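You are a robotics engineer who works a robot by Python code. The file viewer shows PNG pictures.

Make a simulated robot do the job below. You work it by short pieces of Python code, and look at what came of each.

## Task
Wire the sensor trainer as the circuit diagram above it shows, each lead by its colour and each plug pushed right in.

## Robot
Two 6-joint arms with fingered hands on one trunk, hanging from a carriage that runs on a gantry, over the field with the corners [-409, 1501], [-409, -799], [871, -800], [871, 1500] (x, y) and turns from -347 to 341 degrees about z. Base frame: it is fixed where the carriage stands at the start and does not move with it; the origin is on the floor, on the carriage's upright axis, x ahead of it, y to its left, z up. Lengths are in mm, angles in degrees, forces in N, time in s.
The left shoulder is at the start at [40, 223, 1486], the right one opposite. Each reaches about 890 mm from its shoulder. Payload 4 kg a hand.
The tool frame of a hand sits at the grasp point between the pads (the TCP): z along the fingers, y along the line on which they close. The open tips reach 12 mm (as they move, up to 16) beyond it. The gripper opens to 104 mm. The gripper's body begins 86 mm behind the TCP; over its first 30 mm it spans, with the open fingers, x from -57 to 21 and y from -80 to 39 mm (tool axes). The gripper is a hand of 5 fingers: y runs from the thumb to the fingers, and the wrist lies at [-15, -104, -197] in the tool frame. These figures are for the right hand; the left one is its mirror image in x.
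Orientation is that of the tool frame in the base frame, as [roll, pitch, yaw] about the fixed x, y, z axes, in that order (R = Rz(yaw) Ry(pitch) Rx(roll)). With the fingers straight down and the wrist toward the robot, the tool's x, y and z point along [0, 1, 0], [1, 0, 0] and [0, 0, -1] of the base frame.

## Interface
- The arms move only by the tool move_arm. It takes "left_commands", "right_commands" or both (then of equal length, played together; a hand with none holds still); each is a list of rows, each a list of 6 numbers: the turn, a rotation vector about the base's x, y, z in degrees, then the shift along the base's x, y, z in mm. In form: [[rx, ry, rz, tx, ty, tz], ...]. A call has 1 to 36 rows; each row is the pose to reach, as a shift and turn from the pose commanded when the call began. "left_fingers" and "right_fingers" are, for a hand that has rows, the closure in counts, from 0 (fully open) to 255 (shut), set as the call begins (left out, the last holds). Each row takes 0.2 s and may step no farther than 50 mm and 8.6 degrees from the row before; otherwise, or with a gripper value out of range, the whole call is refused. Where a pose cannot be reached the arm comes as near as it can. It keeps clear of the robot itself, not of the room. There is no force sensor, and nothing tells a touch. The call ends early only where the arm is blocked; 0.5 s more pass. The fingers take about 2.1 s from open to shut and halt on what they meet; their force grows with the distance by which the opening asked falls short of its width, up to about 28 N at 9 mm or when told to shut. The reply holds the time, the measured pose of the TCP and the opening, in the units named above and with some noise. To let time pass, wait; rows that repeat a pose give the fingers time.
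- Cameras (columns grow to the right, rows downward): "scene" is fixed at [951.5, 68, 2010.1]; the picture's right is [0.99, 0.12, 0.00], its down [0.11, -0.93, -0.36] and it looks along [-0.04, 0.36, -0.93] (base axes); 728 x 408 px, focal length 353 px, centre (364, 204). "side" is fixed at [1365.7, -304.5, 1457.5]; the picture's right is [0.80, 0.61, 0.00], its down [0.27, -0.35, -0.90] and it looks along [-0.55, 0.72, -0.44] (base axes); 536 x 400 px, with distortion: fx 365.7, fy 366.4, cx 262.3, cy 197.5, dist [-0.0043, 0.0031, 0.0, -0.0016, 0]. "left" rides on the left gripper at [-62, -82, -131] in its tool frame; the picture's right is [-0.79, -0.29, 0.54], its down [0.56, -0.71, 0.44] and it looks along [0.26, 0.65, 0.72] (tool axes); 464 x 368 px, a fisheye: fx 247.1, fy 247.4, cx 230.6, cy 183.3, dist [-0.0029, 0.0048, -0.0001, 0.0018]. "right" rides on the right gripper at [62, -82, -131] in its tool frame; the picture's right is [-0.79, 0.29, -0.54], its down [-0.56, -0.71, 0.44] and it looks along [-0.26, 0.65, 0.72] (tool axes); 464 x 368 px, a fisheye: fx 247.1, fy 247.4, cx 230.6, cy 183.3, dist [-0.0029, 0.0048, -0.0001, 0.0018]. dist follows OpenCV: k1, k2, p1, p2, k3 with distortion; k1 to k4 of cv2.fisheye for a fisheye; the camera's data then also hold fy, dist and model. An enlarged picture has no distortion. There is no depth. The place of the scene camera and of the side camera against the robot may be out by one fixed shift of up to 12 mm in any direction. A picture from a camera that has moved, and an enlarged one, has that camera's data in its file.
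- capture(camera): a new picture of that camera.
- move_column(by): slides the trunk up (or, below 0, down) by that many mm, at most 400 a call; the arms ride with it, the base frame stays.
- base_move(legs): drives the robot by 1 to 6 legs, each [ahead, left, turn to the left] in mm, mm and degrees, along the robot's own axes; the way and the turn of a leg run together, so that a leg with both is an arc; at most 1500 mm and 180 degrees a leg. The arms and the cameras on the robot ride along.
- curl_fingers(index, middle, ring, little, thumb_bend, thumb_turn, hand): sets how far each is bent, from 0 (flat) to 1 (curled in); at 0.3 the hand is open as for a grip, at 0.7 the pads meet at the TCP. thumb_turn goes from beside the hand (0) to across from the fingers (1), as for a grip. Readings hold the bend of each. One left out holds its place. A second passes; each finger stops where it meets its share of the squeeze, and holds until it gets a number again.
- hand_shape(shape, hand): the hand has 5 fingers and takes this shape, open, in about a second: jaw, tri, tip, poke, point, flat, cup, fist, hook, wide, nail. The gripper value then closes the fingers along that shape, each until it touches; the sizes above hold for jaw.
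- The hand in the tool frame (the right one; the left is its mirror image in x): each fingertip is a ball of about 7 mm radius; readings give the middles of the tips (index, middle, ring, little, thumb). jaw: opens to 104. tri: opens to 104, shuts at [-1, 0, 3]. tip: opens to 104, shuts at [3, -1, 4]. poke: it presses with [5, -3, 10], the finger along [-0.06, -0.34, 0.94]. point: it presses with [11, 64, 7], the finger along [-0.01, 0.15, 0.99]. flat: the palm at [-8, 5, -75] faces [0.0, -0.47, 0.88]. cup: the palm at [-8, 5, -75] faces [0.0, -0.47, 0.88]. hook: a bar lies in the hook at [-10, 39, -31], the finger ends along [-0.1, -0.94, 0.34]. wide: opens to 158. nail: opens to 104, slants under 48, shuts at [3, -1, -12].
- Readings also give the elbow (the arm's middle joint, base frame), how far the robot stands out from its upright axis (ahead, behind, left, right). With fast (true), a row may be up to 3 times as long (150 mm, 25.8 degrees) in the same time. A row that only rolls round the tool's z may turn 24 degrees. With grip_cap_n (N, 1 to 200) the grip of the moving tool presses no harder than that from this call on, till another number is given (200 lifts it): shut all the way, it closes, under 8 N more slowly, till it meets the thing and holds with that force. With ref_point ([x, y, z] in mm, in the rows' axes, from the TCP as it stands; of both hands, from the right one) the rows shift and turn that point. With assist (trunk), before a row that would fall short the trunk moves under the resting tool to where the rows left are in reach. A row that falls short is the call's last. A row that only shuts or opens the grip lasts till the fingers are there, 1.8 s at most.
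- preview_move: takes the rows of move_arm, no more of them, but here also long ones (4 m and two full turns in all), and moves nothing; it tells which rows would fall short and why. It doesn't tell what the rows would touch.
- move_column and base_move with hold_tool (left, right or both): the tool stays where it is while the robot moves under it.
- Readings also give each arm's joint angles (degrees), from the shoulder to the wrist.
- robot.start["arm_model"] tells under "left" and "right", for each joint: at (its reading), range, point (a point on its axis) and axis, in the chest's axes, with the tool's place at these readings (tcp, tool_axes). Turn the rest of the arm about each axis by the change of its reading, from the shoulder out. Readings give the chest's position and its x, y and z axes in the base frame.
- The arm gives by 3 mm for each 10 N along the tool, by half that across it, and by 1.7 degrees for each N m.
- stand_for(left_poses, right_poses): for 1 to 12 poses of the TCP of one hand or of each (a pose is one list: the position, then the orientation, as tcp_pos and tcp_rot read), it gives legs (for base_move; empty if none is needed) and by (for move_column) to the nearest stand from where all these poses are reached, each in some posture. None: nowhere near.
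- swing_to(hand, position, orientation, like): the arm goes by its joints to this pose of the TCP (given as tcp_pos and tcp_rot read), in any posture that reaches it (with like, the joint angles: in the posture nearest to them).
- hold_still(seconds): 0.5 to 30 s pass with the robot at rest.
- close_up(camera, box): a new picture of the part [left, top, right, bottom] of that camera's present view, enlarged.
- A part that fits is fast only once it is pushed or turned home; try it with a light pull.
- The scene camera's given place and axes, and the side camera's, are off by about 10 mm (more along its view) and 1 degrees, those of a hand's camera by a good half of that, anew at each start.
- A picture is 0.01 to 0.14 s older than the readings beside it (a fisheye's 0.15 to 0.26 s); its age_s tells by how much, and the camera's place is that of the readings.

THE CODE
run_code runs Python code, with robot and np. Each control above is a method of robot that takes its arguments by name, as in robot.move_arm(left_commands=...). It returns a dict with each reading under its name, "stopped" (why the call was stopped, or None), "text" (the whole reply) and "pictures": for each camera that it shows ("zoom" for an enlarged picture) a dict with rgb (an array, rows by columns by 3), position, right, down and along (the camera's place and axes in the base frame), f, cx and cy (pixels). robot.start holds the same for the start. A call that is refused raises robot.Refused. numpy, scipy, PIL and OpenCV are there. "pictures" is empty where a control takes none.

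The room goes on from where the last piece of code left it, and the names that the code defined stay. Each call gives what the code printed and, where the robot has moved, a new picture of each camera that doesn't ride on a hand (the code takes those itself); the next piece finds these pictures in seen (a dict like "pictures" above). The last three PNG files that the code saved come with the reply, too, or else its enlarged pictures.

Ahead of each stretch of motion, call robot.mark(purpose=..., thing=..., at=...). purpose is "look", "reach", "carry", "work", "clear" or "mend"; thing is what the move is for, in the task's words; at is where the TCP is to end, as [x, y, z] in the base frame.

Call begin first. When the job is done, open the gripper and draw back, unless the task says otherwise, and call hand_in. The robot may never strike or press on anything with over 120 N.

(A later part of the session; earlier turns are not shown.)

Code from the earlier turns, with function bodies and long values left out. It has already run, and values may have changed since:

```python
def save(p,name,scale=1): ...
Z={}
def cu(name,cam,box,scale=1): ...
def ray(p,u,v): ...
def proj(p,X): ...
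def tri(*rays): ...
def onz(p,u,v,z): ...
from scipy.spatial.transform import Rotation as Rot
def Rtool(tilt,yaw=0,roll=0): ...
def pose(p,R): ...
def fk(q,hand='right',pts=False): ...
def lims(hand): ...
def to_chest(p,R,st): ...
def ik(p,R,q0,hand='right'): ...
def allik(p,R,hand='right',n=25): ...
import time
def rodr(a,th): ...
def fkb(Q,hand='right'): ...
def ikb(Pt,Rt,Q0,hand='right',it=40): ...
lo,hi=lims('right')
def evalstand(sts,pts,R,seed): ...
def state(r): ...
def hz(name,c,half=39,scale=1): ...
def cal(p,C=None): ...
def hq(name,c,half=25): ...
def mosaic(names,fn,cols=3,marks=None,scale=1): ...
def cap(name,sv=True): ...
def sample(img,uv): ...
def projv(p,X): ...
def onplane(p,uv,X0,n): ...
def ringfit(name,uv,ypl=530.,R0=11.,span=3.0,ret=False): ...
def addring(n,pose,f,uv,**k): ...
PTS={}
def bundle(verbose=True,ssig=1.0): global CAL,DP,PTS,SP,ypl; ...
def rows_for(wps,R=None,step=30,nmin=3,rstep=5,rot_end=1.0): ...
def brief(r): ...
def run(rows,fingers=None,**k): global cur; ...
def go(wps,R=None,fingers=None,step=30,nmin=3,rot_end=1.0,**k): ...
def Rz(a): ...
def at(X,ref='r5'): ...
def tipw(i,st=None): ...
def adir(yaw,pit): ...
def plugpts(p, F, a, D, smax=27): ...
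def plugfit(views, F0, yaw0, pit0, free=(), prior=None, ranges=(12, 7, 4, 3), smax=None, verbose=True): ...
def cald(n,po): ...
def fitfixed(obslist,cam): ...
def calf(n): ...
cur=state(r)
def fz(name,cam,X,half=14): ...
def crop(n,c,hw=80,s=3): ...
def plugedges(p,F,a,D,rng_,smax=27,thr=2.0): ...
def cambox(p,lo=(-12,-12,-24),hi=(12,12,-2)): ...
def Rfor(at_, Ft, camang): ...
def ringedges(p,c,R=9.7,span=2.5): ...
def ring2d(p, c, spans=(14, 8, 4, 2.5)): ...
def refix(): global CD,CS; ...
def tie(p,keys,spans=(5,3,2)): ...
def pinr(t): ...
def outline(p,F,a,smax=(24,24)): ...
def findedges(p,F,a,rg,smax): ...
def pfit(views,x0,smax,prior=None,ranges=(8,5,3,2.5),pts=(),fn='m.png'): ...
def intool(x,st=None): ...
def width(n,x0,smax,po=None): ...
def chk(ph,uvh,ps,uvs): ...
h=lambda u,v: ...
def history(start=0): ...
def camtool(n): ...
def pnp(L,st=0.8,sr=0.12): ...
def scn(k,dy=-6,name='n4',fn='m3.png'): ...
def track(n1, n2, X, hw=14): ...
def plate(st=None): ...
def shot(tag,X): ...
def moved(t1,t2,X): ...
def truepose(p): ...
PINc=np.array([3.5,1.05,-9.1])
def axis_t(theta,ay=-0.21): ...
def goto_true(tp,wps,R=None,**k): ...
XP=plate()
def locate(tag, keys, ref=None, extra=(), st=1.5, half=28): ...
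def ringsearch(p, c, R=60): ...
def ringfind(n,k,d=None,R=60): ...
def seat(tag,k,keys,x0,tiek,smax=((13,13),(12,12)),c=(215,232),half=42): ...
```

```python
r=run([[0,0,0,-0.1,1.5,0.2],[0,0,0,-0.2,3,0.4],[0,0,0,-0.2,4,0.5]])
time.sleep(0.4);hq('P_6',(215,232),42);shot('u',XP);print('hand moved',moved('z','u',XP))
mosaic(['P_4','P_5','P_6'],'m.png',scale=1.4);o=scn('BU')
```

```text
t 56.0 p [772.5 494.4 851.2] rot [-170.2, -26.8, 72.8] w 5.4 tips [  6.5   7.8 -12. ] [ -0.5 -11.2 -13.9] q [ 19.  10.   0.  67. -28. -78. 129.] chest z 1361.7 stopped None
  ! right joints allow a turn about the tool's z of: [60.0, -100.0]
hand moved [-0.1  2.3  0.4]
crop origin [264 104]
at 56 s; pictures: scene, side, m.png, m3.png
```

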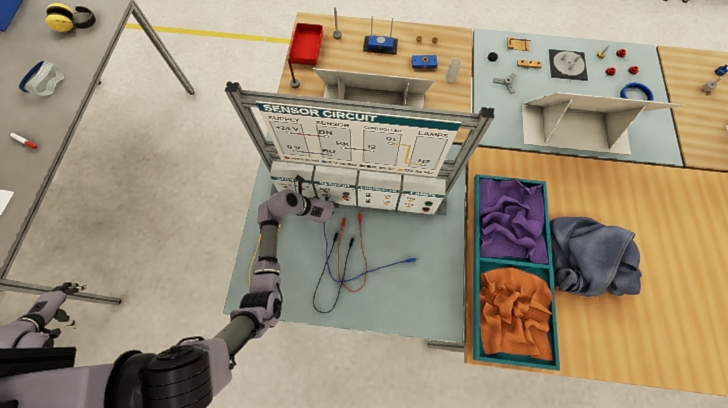

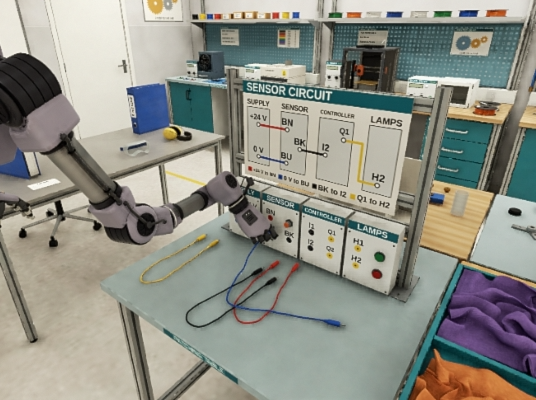

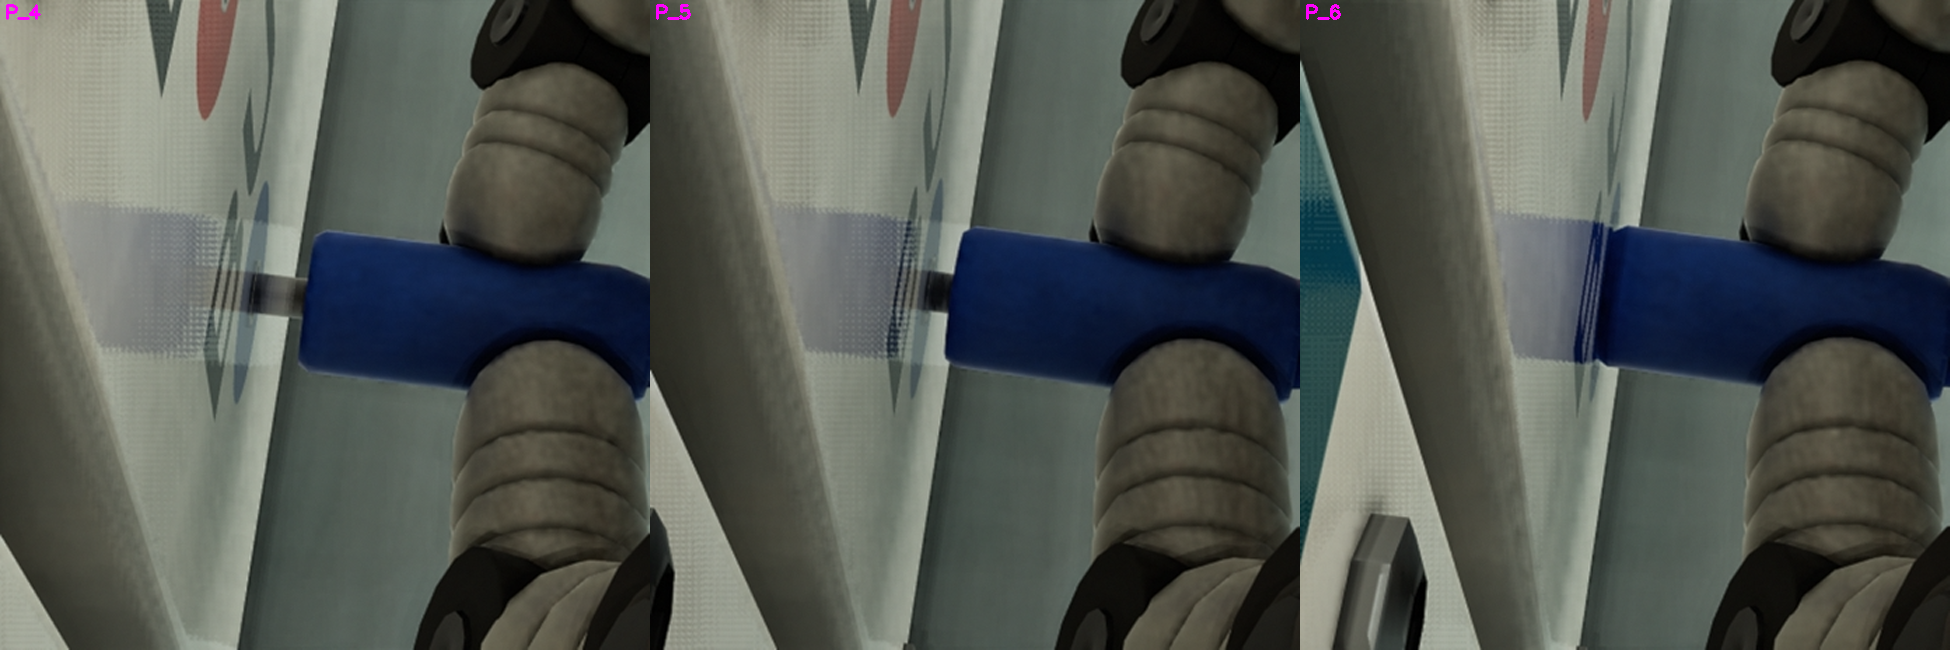

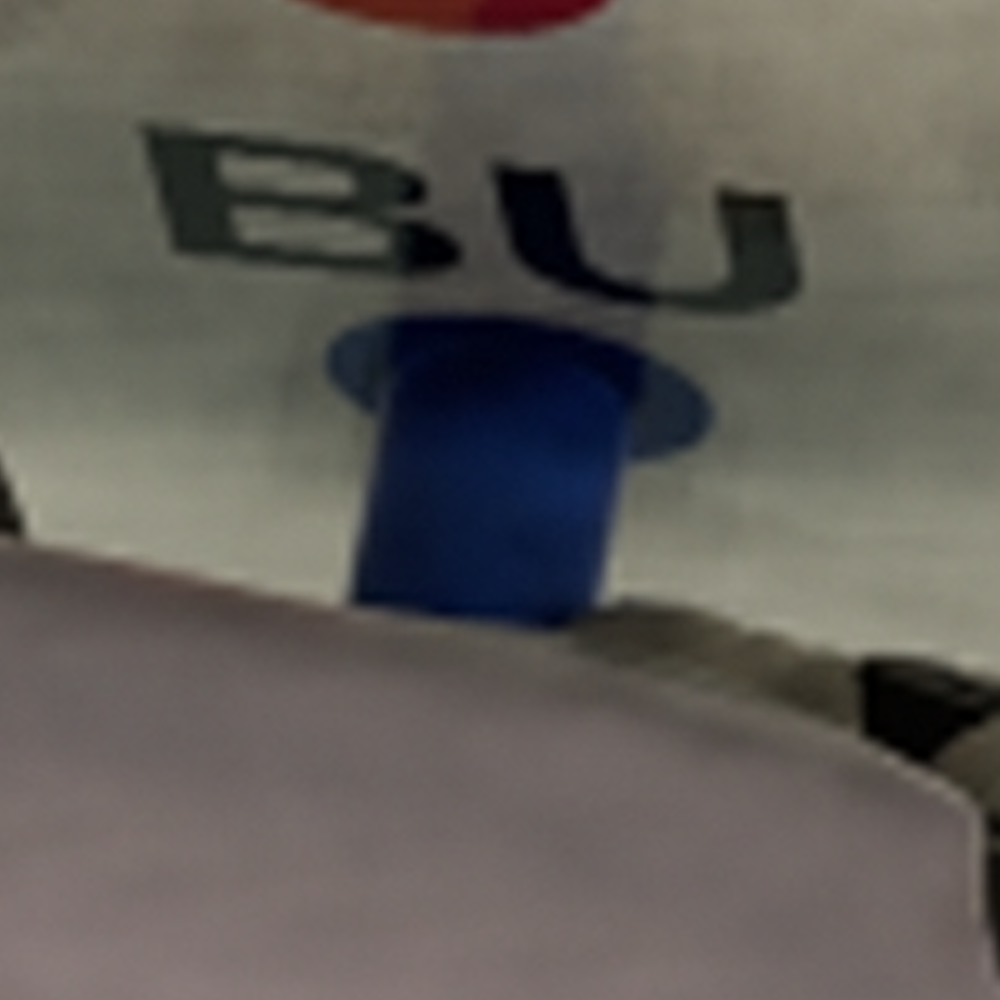

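```python
r=run([[0,0,0,0.8,-3,-1.1],[0,0,0,1.6,-6,-2.2],[0,0,0,2.2,-9,-3.2]])
time.sleep(0.4);hq('P_7',(215,232),42);shot('v',XP);print('hand moved',moved('u','v',XP))
hq('P_7z',(208,230),16)
mosaic(['P_6','P_7','P_7z'],'m.png',scale=1.4)
```

```text
t 56.8 p [772.3 493.1 849.8] rot [-170.0, -27.1, 72.9] w 4.8 tips [  6.5   7.8 -12. ] [ -0.4 -12.1 -13.5] q [ 18.  10.   0.  68. -28. -78. 130.] chest z 1361.7 stopped None
  ! right joints allow a turn about the tool's z of: [60.0, -100.0]
hand moved [ 0.2 -1.4 -0.5]
at 57 s; pictures: scene, side, m.png
```

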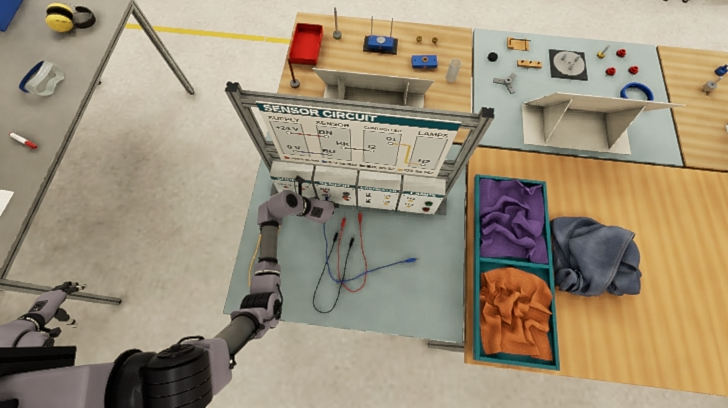

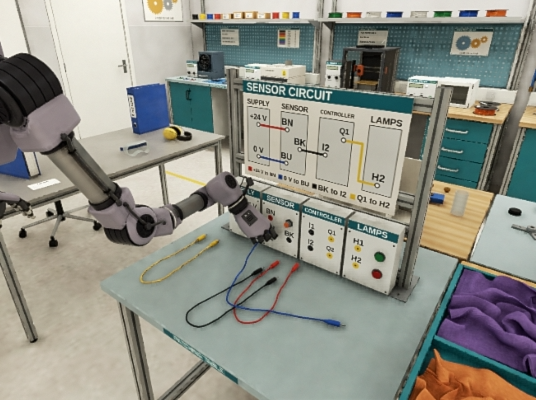

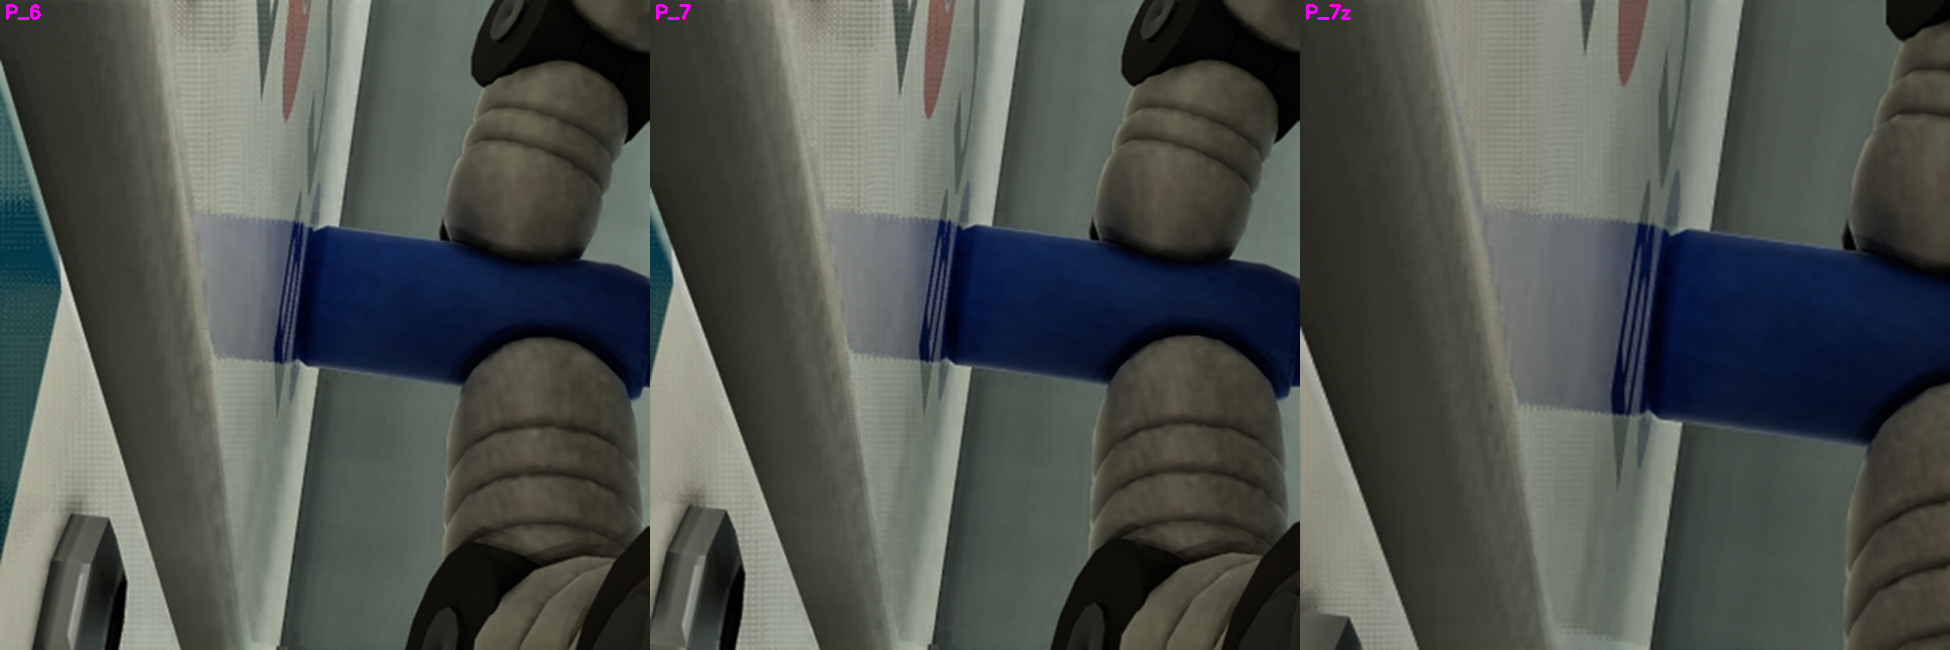

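```python
r=run([[0,0,0,0.3,-1,-0.4],[0,0,0,0.6,-2,-0.8]])
time.sleep(0.4);hq('P_8',(215,232),42);shot('w',XP);print('hand moved',moved('v','w',XP))
hq('P_8z',(208,230),16)
mosaic(['P_7z','P_8z','P_8'],'m.png',scale=1.4)
```

```text
t 57.2 p [772.5 492.7 849.7] rot [-169.8, -27.2, 72.9] w 4.8 tips [  6.5   7.8 -12. ] [ -0.4 -12.1 -13.5] q [ 18.  10.   0.  68. -28. -78. 130.] chest z 1361.7 stopped None
  ! right joints allow a turn about the tool's z of: [60.0, -100.0]
hand moved [ 0.2 -0.5 -0.1]
at 57 s; pictures: scene, side, m.png
```

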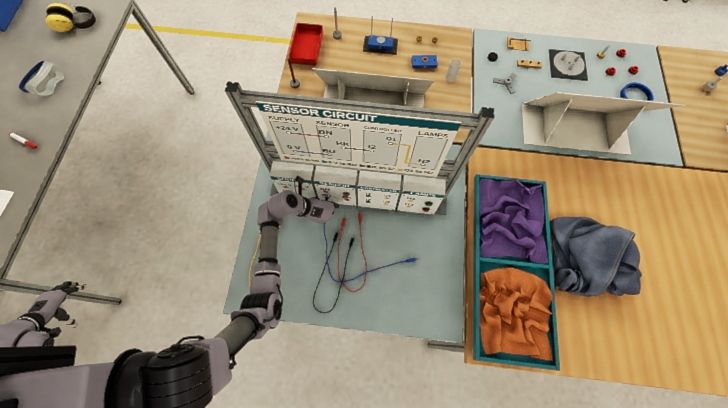

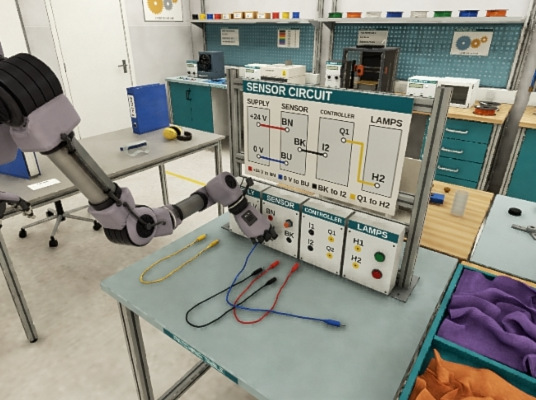

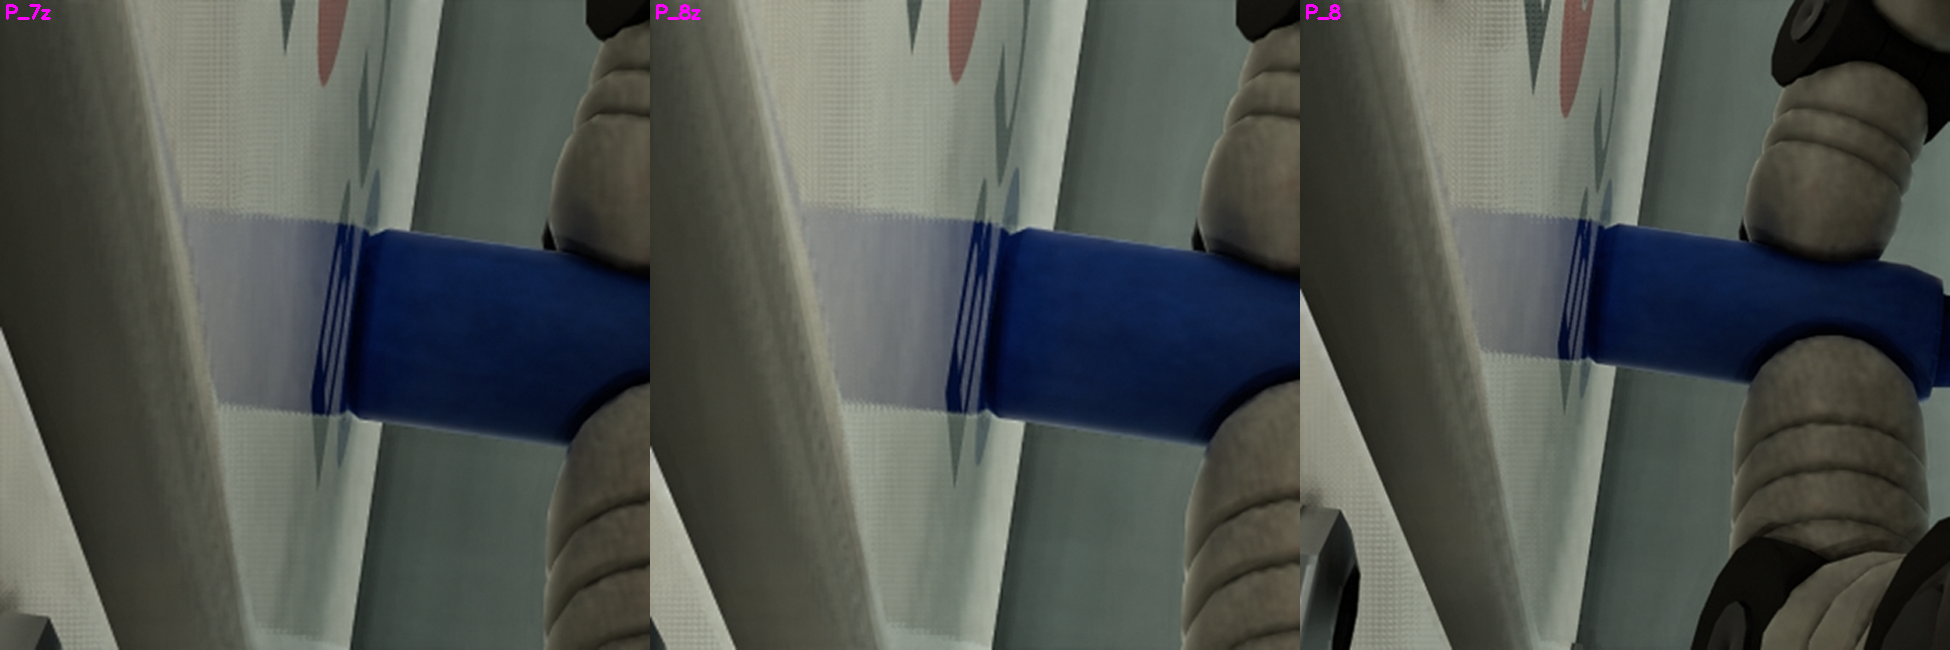

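```python
def plug_fixed(tag,X0,yaw0,half=16,fn='m.png',cams=('scene','side')):
    vs=[]
    for cam in cams:
        fz(tag+cam,cam,np.array(X0,float)-5*adir(yaw0,0),half if cam=='scene' else half*1.2);p=calf(tag+cam);p['skip']=(1,);vs.append(p)
    return vs
cu('ov','scene',[235,175,465,345],1.5)
fz('b2s','scene',np.array([1090,330,803.]),20);p=calf('b2s');save(Z['b2s'],'b.png',1.5)
```

```text
ov (408, 728, 3) 848.0 397.6 69.6
at 57 s; pictures: ov.png, b.png
```

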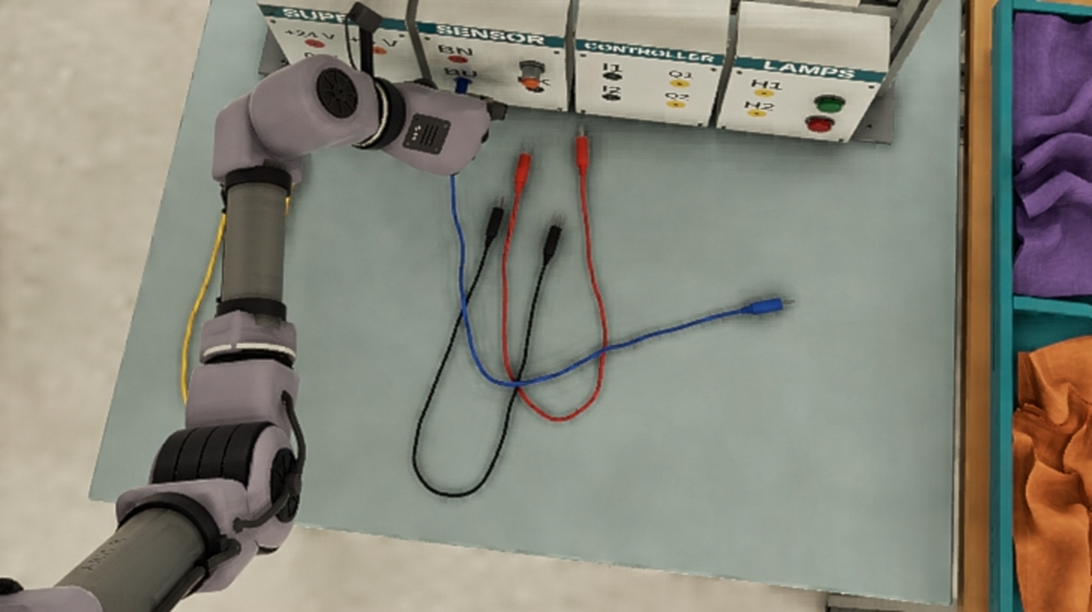

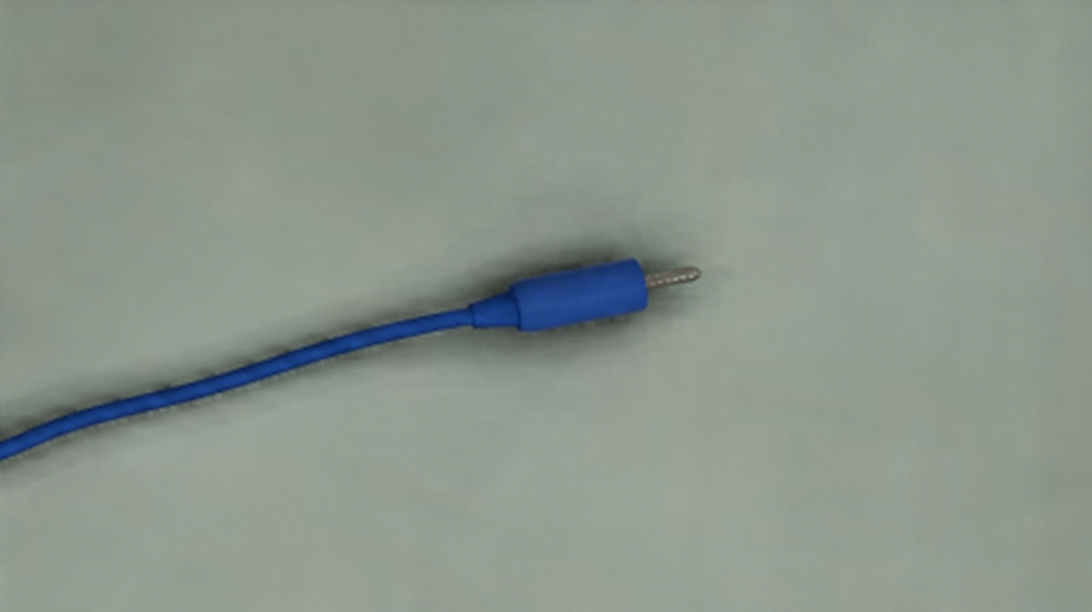

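```python
p=calf('b2s');p['skip']=(1,)
Ff=onz(p,645/1.5,284/1.5,803.4);Fr=onz(p,517/1.5,309/1.5,803.4);d=Ff-Fr;yw=np.degrees(np.arctan2(-d[0],d[1]))
xB2=pfit([p],np.r_[Ff,yw,0],[(26,26)],prior=lambda x:[(x[2]-803.4)/0.02,x[4]/0.05],fn='t.png')
def grasp_pose(x,theta=23,yo=-6,s=20.5,dz=0):
    R=Rz(x[3])@Rtool(theta-1,yaw=yo,roll=4).as_matrix();g=x[:3]-s*adir(x[3],0);g[2]=803.4+dz
    return g-R@PINc,R
def evalposes(sts,poses,seeds):
    Pt=[];Rt=[]
    for st in sts:
        for p,R in poses:
            a,b=to_chest(p,R,st);Pt.append(a);Rt.append(b)
    Pt=np.array(Pt);Rt=np.array(Rt);best=None
    for seed in seeds:
        Q,e,s=ikb(Pt,Rt,np.tile(seed,(len(Pt),1)).astype(float),it=30)
        mg=np.minimum(Q-lo,hi-Q).min(1);mg[e>1]=-e[e>1];mg[Q[:,4]>-8]=np.minimum(mg[Q[:,4]>-8],-1)
        if best is None: best=[Q,mg,s]
        else:
            m=mg>best[1];best[0][m]=Q[m];best[1][m]=mg[m];best[2][m]=s[m]
    return best[0].reshape(len(sts),len(poses),6),best[1].reshape(len(sts),-1),best[2].reshape(len(sts),-1)
Rins=Rfor(axis_t(23,-0.17),PINc,18)
ins=lambda k:(PTS[k]-[0,20,0]-Rins@PINc,Rins)
gB=grasp_pose(xB2);gBh=grasp_pose(xB2,dz=40)
seeds=[np.array([10,10,80,-30,-60,100]),np.array([0,30,70,-70,-70,160])]
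here=(443,-141,104,1361.5)
Q,mg,s=evalposes([here],[gB,gBh,ins('0')],seeds);print(Q,mg)
for hd in [30,45,60,75,90,105]:
    sts=[(x,y,hd,z) for x in range(200,860,60) for y in range(-200,620,60) for z in (1361.5,)]
    Q,mg,s=evalposes(sts,[gB,gBh,ins('0')],seeds)
    i=np.argmax(mg.min(1));print('both',sts[i],mg[i].round(),s[i].round())
    i=np.argmax(mg[:,:2].min(1));print('   pick',sts[i],mg[i].round(),s[i].round(),Q[i,0].round())
```

```text
F [1111.24, 337.8, 803.4] yaw/pitch [-72.8, 0.0] tip [1124.57, 341.93, 803.4] [(86, 86, 0.51)]
[[[ 28.8  34.1  23.7   1.2 -83.1 161.8]
  [ 41.   36.    7.3  -5.3 -77.1 161.9]
  [ 24.5  -3.6  61.7 -35.4 -83.1 127.6]]] [[-35.8  -4.   19.4]]
both (320, 580, 30, 1361.5) [23. 41. 12.] [ 37.  71. 101.]
   pick (380, 580, 30, 1361.5) [42. 44.  1.] [ 94. 111.  96.] [ 16.  19.  55. -21. -63. 121.]
both (320, 580, 45, 1361.5) [43. 43.  8.] [77. 90. 94.]
   pick (320, 580, 45, 1361.5) [43. 43.  8.] [77. 90. 94.] [  8.  35.  51.  -5. -60. 129.]
both (260, 460, 60, 1361.5) [35. 36. 17.] [ 47.  68. 107.]
   pick (260, 520, 60, 1361.5) [36. 35.  8.] [47. 65. 90.] [  5.  43.  38.   7. -55. 134.]
both (260, 340, 75, 1361.5) [26. 22. 18.] [ 51.  63. 109.]
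   pick (260, 280, 75, 1361.5) [28. 26. 14.] [ 36.  60. 113.] [ 14.  40.  32.   2. -65. 144.]
both (320, 100, 90, 1361.5) [17. 14. 15.] [ 41.  59. 130.]
   pick (320, 100, 90, 1361.5) [17. 14. 15.] [ 41.  59. 130.] [ 12.  40.  37.   7. -76. 155.]
both (320, 40, 105, 1361.5) [15.  5. 25.] [ 16.  43. 126.]
   pick (320, 40, 105, 1361.5) [15.  5. 25.] [ 16.  43. 126.] [  4.  48.  26.  23. -69. 157.]
at 57 s; pictures: t.png
```

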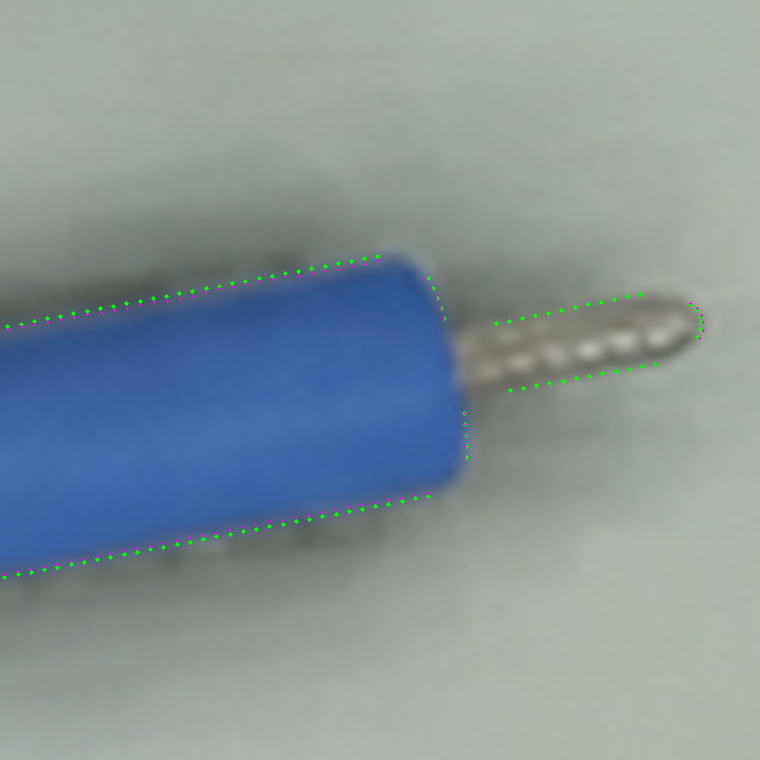

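```python
others={'R1':[844.5,457.5,803.4,-4,0],'R2':[898,485.3,803.4,7.7,0],'K1':[824,400.5,803.4,-9,0],'K2':[883,389,803.4,-4,0],'Y1':[551,436,803.4,0,0],'Y2':[611,436,803.4,0,0]}
poses=[gB,gBh]+[grasp_pose(np.array(v)) for v in others.values()]+[ins(k) for k in ['0','24','BN','BK','I2','Q1','H2']]+[grasp_pose(np.array(others['Y1']),dz=50),(np.array([860,340,880.]),Rz(-35)@Rins),(np.array([640,380,890.]),Rins)]
for hd in [90,95,100,104]:
    sts=[(x,y,hd,z) for x in range(300,500,35) for y in range(-140,130,35) for z in (1310,1361.5)]
    Q,mg,s=evalposes(sts,poses,seeds)
    sc=np.minimum(mg.min(1),s.min(1)/5)
    for i in np.argsort(-sc)[:3]: print(sts[i],mg[i].round(),s[i].min().round())
```

```text
(300, 70, 90, 1361.5) [-24.  21.  48.  56.  43.  40.   3.  12.  19.  18.  25.  41.  48.  49.
  42. -12.  10.  18.] 18.0
(300, 105, 90, 1361.5) [ 19.  17.  46.  49.  37.  33.   1.  12.  18.  17.  25.  41.  50.  51.
  52. -27.  -2.  17.] 15.0
(300, 35, 90, 1310) [ -2.  23.  41.  55.  36.  42.   0.  11.  19.  17.  17.  33.  41.  41.
  45. -30.   8.  17.] 0.0
(335, 35, 95, 1361.5) [ 16.  14.  46.  54.  40.  38.   2.  11.  19.  18.  23.  38.  46.  47.
  50. -12.   6.  15.] 10.0
(335, -35, 95, 1310) [-15.  20.  39.  52.  33.  41.   3.  12.  20.  16.  17.  31.  39.  39.
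  38.   0.   6.  16.] 14.0
(370, -70, 95, 1310) [-12.  18.  38.  49.  31.  38.   1.   9.  16.  15.  18.  31.  37.  36.
  36. -18.   2.  11.] 14.0
(370, -70, 100, 1310) [14. 14. 36. 50. 29. 38.  5. 13. 21. 14. 16. 30. 37. 37. 45.  3.  3. 14.] 7.0
(370, 0, 100, 1361.5) [10.  7. 43. 52. 37. 35.  3. 11. 19. 19. 21. 35. 44. 45. 56. -2.  2. 14.] 37.0
(405, -105, 100, 1310) [-1. 14. 35. 48. 29. 35.  3. 10. 18. 17. 17. 30. 36. 34. 41.  1. -4. 12.] 0.0
(405, -35, 104, 1361.5) [ 5.  1. 40. 49. 35. 33.  4. 11. 20. 18. 19. 33. 41. 41. 57.  1.  2. 13.] 45.0
(405, -70, 104, 1310) [ 6.  3. 32. 46. 26. 34.  4. 12. 20. 12. 12. 26. 34. 37. 52.  1.  1. 13.] 49.0
(405, -105, 104, 1310) [12. 10. 34. 47. 27. 34.  7. 14. 21. 14. 15. 28. 35. 35. 47.  5.  0. 12.] 23.0
at 57 s; pictures: none, as the robot has not moved
```

```python
poses2=[gB,grasp_pose(xB2,dz=30)]+[grasp_pose(np.array(others[k])) for k in ('R1','R2','K1','K2')]+[ins(k) for k in ['0','24','BN','BK','I2']]+[(np.array([960,370,870.]),Rz(-35)@Rins),(np.array([860,380,880.]),Rz(-15)@Rins),(np.array([640,400,890.]),Rins)]
for st in [(443,-141,104,1361),(443,-141,104,1330),(443,-141,104,1300),(443,-141,104,1280),(420,-60,104,1361),(400,-40,102,1361),(385,-20,100,1361),(360,20,97,1361),(340,60,93,1361)]:
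    Q,mg,s=evalposes([st],poses2,seeds);print(st,mg[0].round(),s[0].round()[:2],Q[0,0].round())
```

```text
(443, -141, 104, 1361) [-35. -15.  39.  46.  35.  41.  19.  19.  25.  38.  44.  17.  18.  15.] [11. 17.] [ 29.  34.  24.   1. -83. 162.]
(443, -141, 104, 1330) [-14.  10.  37.  48.  30.  36.  19.  19.  20.  32.  38.  13.  12.  15.] [14. 27.] [ 44.  35.   2.  -7. -74. 162.]
(443, -141, 104, 1300) [10. 10. 32. 45. 25. 30. 19. 15. 15. 27. 33.  8.  8. 13.] [27. 45.] [ 30.  38.  28.   1. -90. 162.]
(443, -141, 104, 1280) [10.  9. 29. 41. 22. 27. 19. 13. 12. 24. 30.  6.  4. 10.] [40. 51.] [ 26.  40.  38.   5. -96. 162.]
(420, -60, 104, 1361) [ 6.  4. 39. 52. 34. 37. 19. 18. 19. 33. 40.  6. 18. 13.] [39. 54.] [ 13.  40.  37.  11. -85. 166.]
(400, -40, 102, 1361) [ 9.  6. 41. 52. 35. 37. 19. 18. 20. 34. 41.  7. 20. 14.] [35. 52.] [ 14.  40.  35.  10. -82. 163.]
(385, -20, 100, 1361) [10.  8. 42. 53. 37. 38. 18. 17. 20. 34. 42.  7. 21. 13.] [35. 52.] [ 15.  40.  34.   9. -81. 162.]
(360, 20, 97, 1361) [12. 10. 44. 54. 39. 37. 17. 16. 21. 36. 44.  6. 23. 13.] [38. 54.] [ 13.  40.  36.   9. -80. 160.]
(340, 60, 93, 1361) [14. 12. 45. 52. 41. 37. 15. 14. 22. 37. 45.  8. 24. 11.] [40. 56.] [ 12.  40.  36.   8. -78. 158.]
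at 57 s; pictures: none, as the robot has not moved
```

```python
T,Rb=grasp_pose(xB2,theta=24,yo=-7,dz=28+56)
def path_rows(wps,R,step=30,rot=(0.0,1.0),nmin=3,pre=()):
    rows=np.array(rows_for(wps,None,step,nmin));n=len(rows)
    rv=Rot.from_matrix(R@cur['R'].T).as_rotvec(degrees=True)
    need=int(np.ceil(1.45*np.linalg.norm(rv)/7/(rot[1]-rot[0])))
    if need>n: rows=np.array(rows_for(wps,None,step,need));n=len(rows)
    u=np.clip((np.arange(1,n+1)/n-rot[0])/(rot[1]-rot[0]),0,1);s=0.4*u+0.6*(3*u**2-2*u**3)
    rows[:,:3]=s[:,None]*rv
    return [list(map(float,x)) for x in list(pre)+list(rows)]
p=cur['p']
rows=path_rows([p+[0,-12,20],p+[15,-45,42],[900,400,898],[1020,355,890],T],Rb,step=26,rot=(0.15,1.0),pre=[[0,0,0,0,1,0]])
print(len(rows),T,np.round(rows[:5],1));print(robot.preview_move(right_commands=rows)['text'])
```

```text
21 [1091.7  333.5  877.8] [[  0.    0.    0.    0.    1.    0. ]
 [ -0.   -0.   -0.    0.   -4.4   9. ]
 [ -0.   -0.   -0.    0.  -11.4  19.3]
 [ -0.   -0.   -0.    2.5 -23.   29.8]
 [ -0.2  -0.   -2.   10.2 -38.4  39.5]]
every row is in reach
right fingertips at the last pose, as now bent (base frame): [[1095.0, 325.0, 893.0], [1060.0, 326.0, 930.0], [1042.0, 324.0, 930.0], [1025.0, 325.0, 928.0], [1085.0, 343.0, 892.0]]
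at 57 s; pictures: scene, side
```

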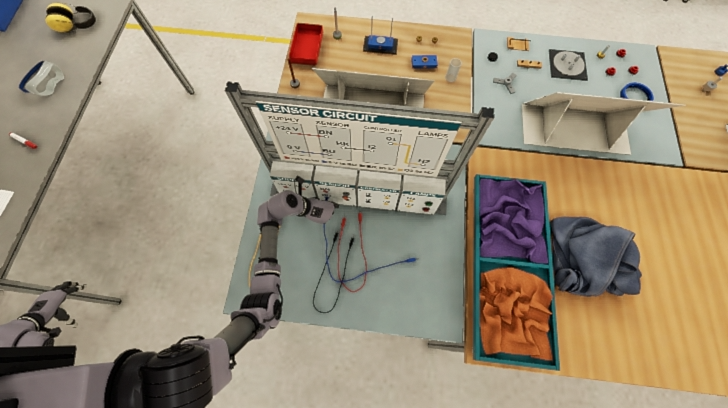

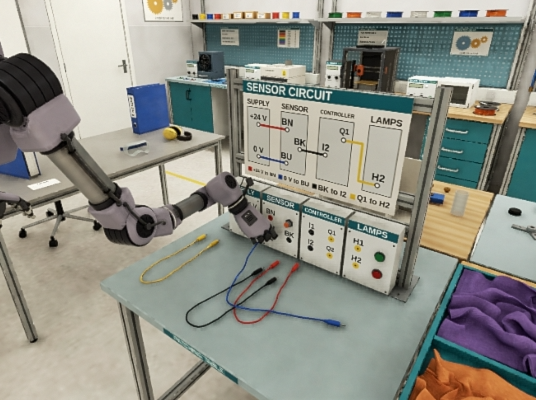

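```python
robot.mark(purpose="clear",thing="blue lead's first plug",at=[772,480,870])
r=run([[0,0,0,0,0,0]],fingers=200)
assert cur['w']>19
robot.mark(purpose="reach",thing="blue lead's second plug",at=[1092,333,794])
p=cur['p']
rows=path_rows([p+[0,-12,20],p+[15,-45,42],[900,400,898],[1020,355,890],T],Rb,step=26,rot=(0.15,1.0))
r=run(rows)
r=robot.move_column(by=-56);cur=state(r);brief(r)
time.sleep(0.3)
cap('r13');hq('S_p',at(xB2[:3]-5*adir(xB2[3],0),'r13'),45);
p=cal(Z['S_p']);p['skip']=(1,)
x=pfit([p],xB2,[(20,20)],prior=lambda x:[(x[2]-803.4)/0.02,x[4]/0.05],ranges=(40,25,15,8,4,3));print(xB2)
```

```text
t 58.7 p [772.1 492.7 851.4] rot [-169.9, -27.4, 73.1] w 23.8 tips [  7.7  17.6 -11.8] [  1.3 -19.1 -13.4] q [ 17.  10.   0.  68. -28. -78. 130.] chest z 1361.7 stopped None
  ! right joints allow a turn about the tool's z of: [60.0, -100.0]
t 63.2 p [1092.6  334.5  877.5] rot [-175.3, -22.8, 8.3] w 22.7 tips [  7.1  17.7 -11.3] [  1.3 -19.1 -13.4] q [ 26.  40.   0.  37.   4. -96. 164.] chest z 1361.7 stopped None
  ! right joints allow a turn about the tool's z of: [10.0, -160.0]
t 64.5 p [1092.2  333.9  821.2] rot [-175.5, -23.0, 8.3] w 22.7 tips [  7.1  17.7 -11.3] [  1.3 -19.1 -13.4] q [ 27.  40.   0.  37.   4. -96. 164.] chest z 1306.4 stopped None
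F [1111.14, 334.99, 803.4] yaw/pitch [-72.6, 0.0] tip [1124.46, 339.16, 803.4] [(57, 57, 0.41)]
[1111.2  337.8  803.4  -72.8    0. ]
at 64 s; pictures: scene, side, r13.png, m.png
```

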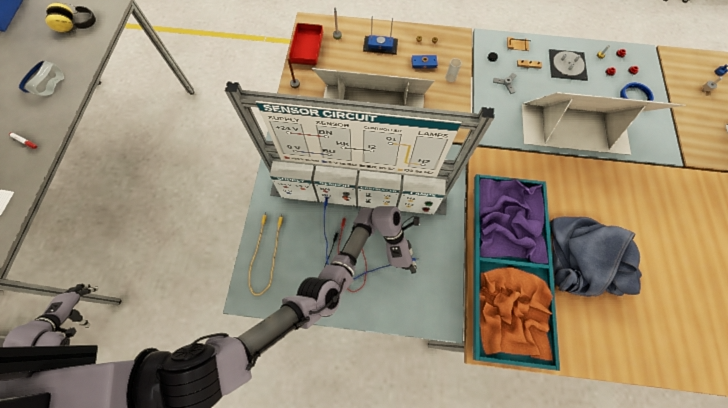

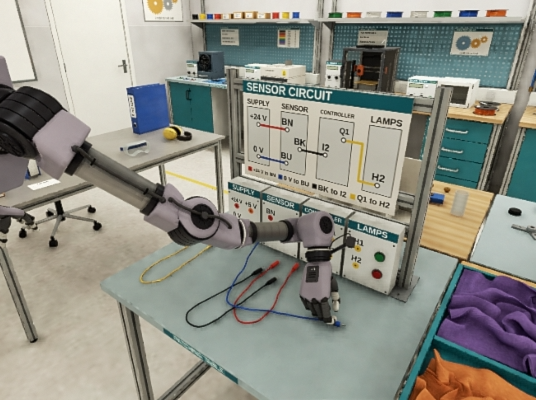

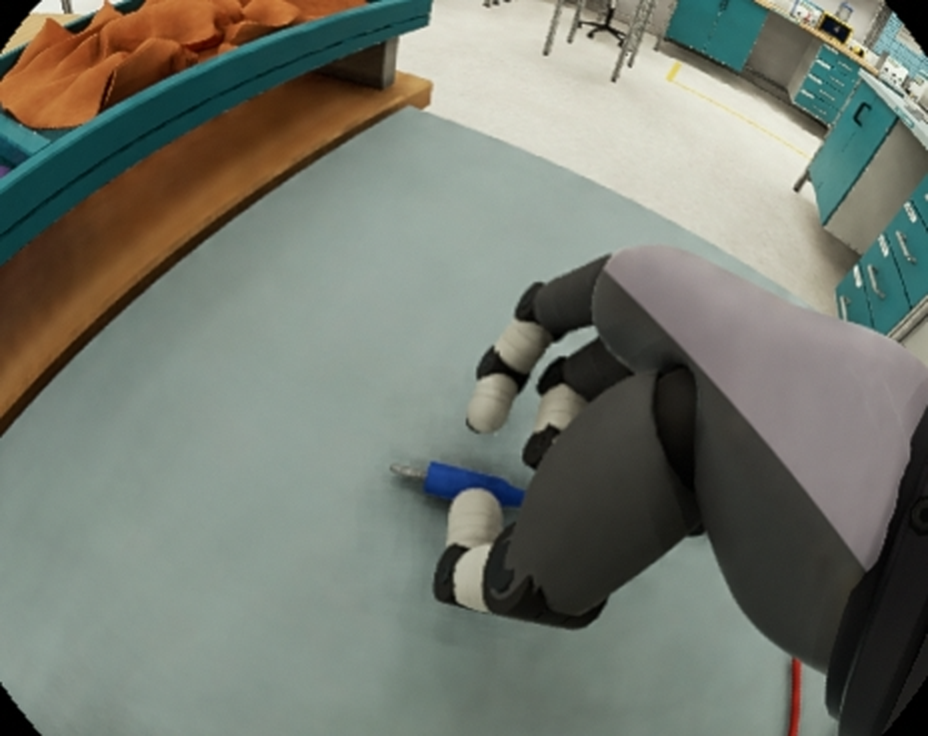

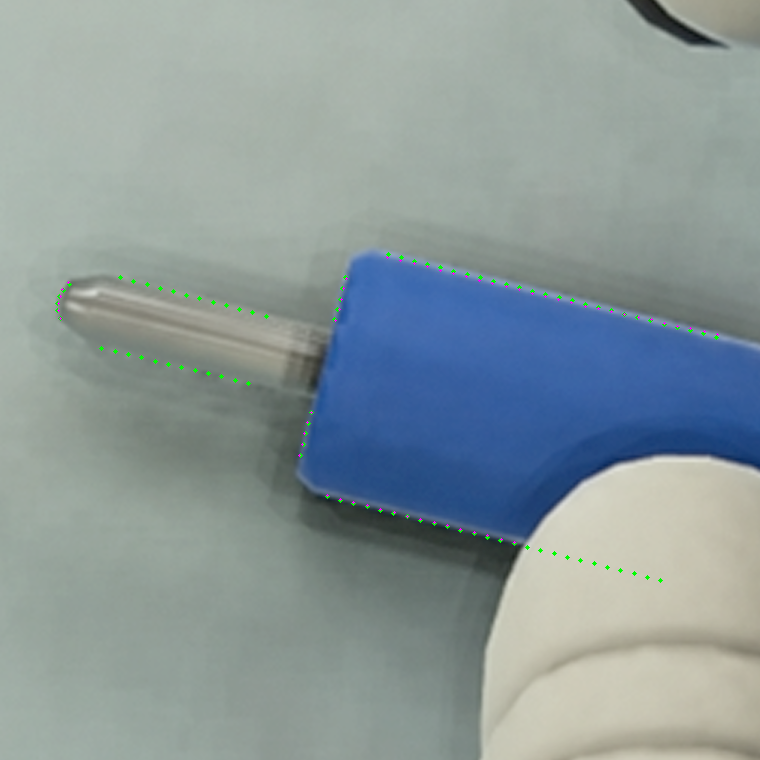

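```python
tp=truepose(cal(Z['S_p']))
T,Rb=grasp_pose(x,theta=24,yo=-7,s=20,dz=-1.3);print(T,tp['p'])
r=goto_true(tp,[T+[0,0,13],T],Rb,step=9,rot_end=0.5)
time.sleep(0.3)
hq('T_p',(228,232),45);p=cal(Z['T_p']);p['skip']=(1,)
xT=pfit([p],x,[(26,26)],prior=lambda x:[(x[2]-803.4)/0.02,x[4]/0.05],ranges=(40,25,15,8,4,3),fn='t.png');intool(xT,truepose(p))
mosaic(['J_b1','T_p'],'m.png',cols=2,scale=1.6)
```

```text
[1092.1  330.8  792.5] [1095.   335.1  820.7]
t 65.9 p [1092.   332.2  795.4] rot [-175.9, -23.4, 8.9] w 23.2 tips [  7.6  17.2 -13.1] [  1.3 -17.9 -13.8] q [ 30.  37.   0.  27.   0. -89. 164.] chest z 1303.7 stopped None
  ! right joints allow a turn about the tool's z of: [0.0, -260.0]
F [1110.03, 334.74, 803.4] yaw/pitch [-72.2, -0.0] tip [1123.32, 339.0, 803.4] [(86, 79, 0.4)]
in tool F [21.05, 1.0, -1.78] axis [0.907, -0.126, 0.402] theta 23.9 pinch [3.5, 3.44, -9.57]
at 66 s; pictures: scene, side, t.png, m.png
```

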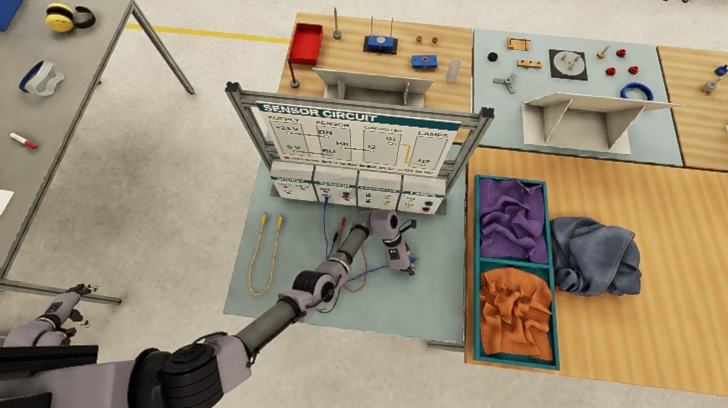

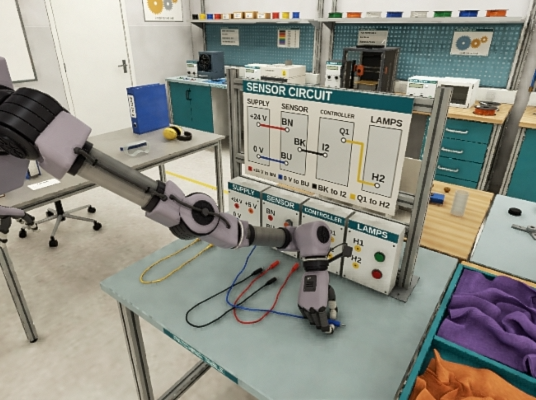

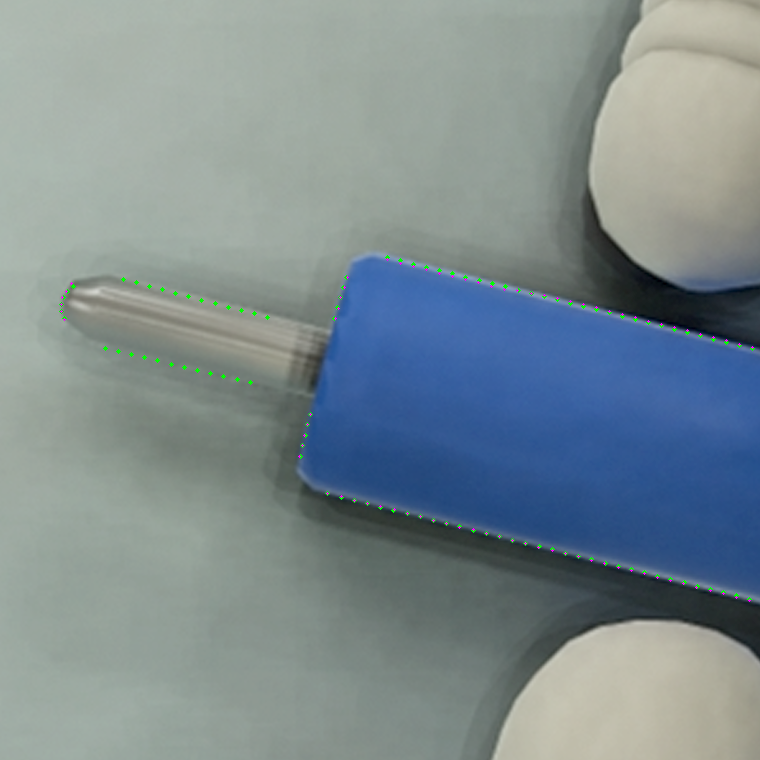

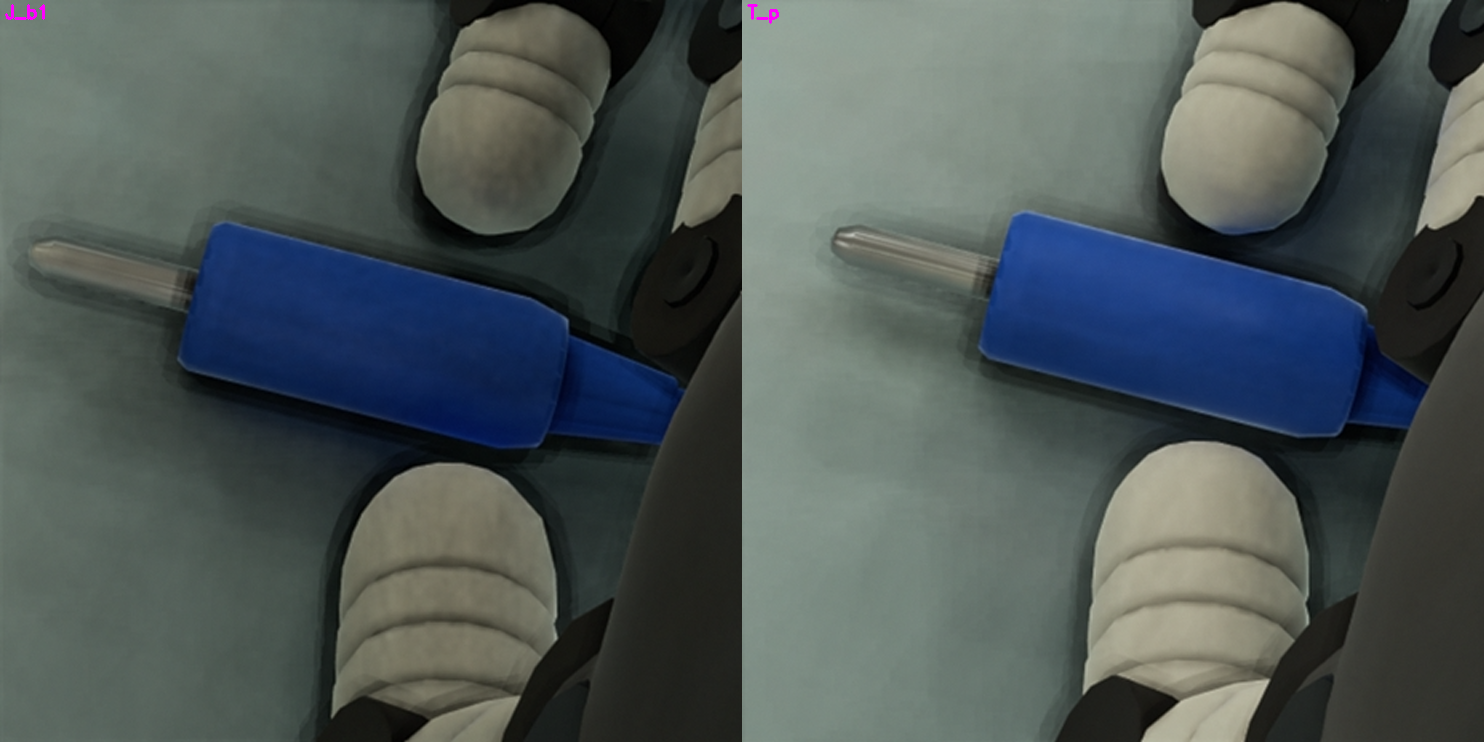

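```python
r=run([[0,0,0,0,0,0]],fingers=255,grip_cap_n=5)
time.sleep(0.4);hq('U_p',(228,232),45);p=cal(Z['U_p']);p['skip']=(1,)
xU=pfit([p],xT,[(12,12)],prior=lambda x:[(x[2]-803.4)/0.02,x[4]/0.05],ranges=(20,12,8,4,3),fn='t.png');intool(xU,truepose(p))
assert 6<cur['w']<14
robot.mark(purpose="carry",thing="blue lead's second plug to socket 0 V",at=[636,470,850])
r=run([[0,0,0,0,0,6],[0,0,0,0,0,14],[0,0,1,-1,0,22],[0,0,3,-4,0,30],[0,0,5,-9,0,38]])
time.sleep(0.4);hq('V_p',(228,232),45)
mosaic(['U_p','V_p'],'m.png',cols=2,scale=1.6)
```

```text
t 66.6 p [1091.7  331.6  795.9] rot [-176.0, -23.5, 9.0] w 12.6 tips [  7.2  11.4 -12.4] [  0.5 -14.3 -12.4] q [ 30.  37.   0.  28.   0. -89. 164.] chest z 1303.7 stopped None
  ! right joints allow a turn about the tool's z of: [0.0, -260.0]
F [1110.32, 335.41, 803.4] yaw/pitch [-72.3, 0.0] tip [1123.61, 339.65, 803.4] [(46, 36, 0.25)]
in tool F [19.93, 0.27, -0.8] axis [0.907, -0.123, 0.404] theta 24.0 pinch [3.5, 2.51, -8.12]
t 68.2 p [1079.7  331.   830. ] rot [-175.8, -23.1, 13.9] w 7.7 tips [  6.9   9.3 -12.4] [ -0.3 -14.8 -13.3] q [  16.   41.    0.   53.    8. -102.  163.] chest z 1303.7 stopped None
  ! right joints allow a turn about the tool's z of: [10.0, -160.0]
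at 68 s; pictures: scene, side, t.png, m.png
```

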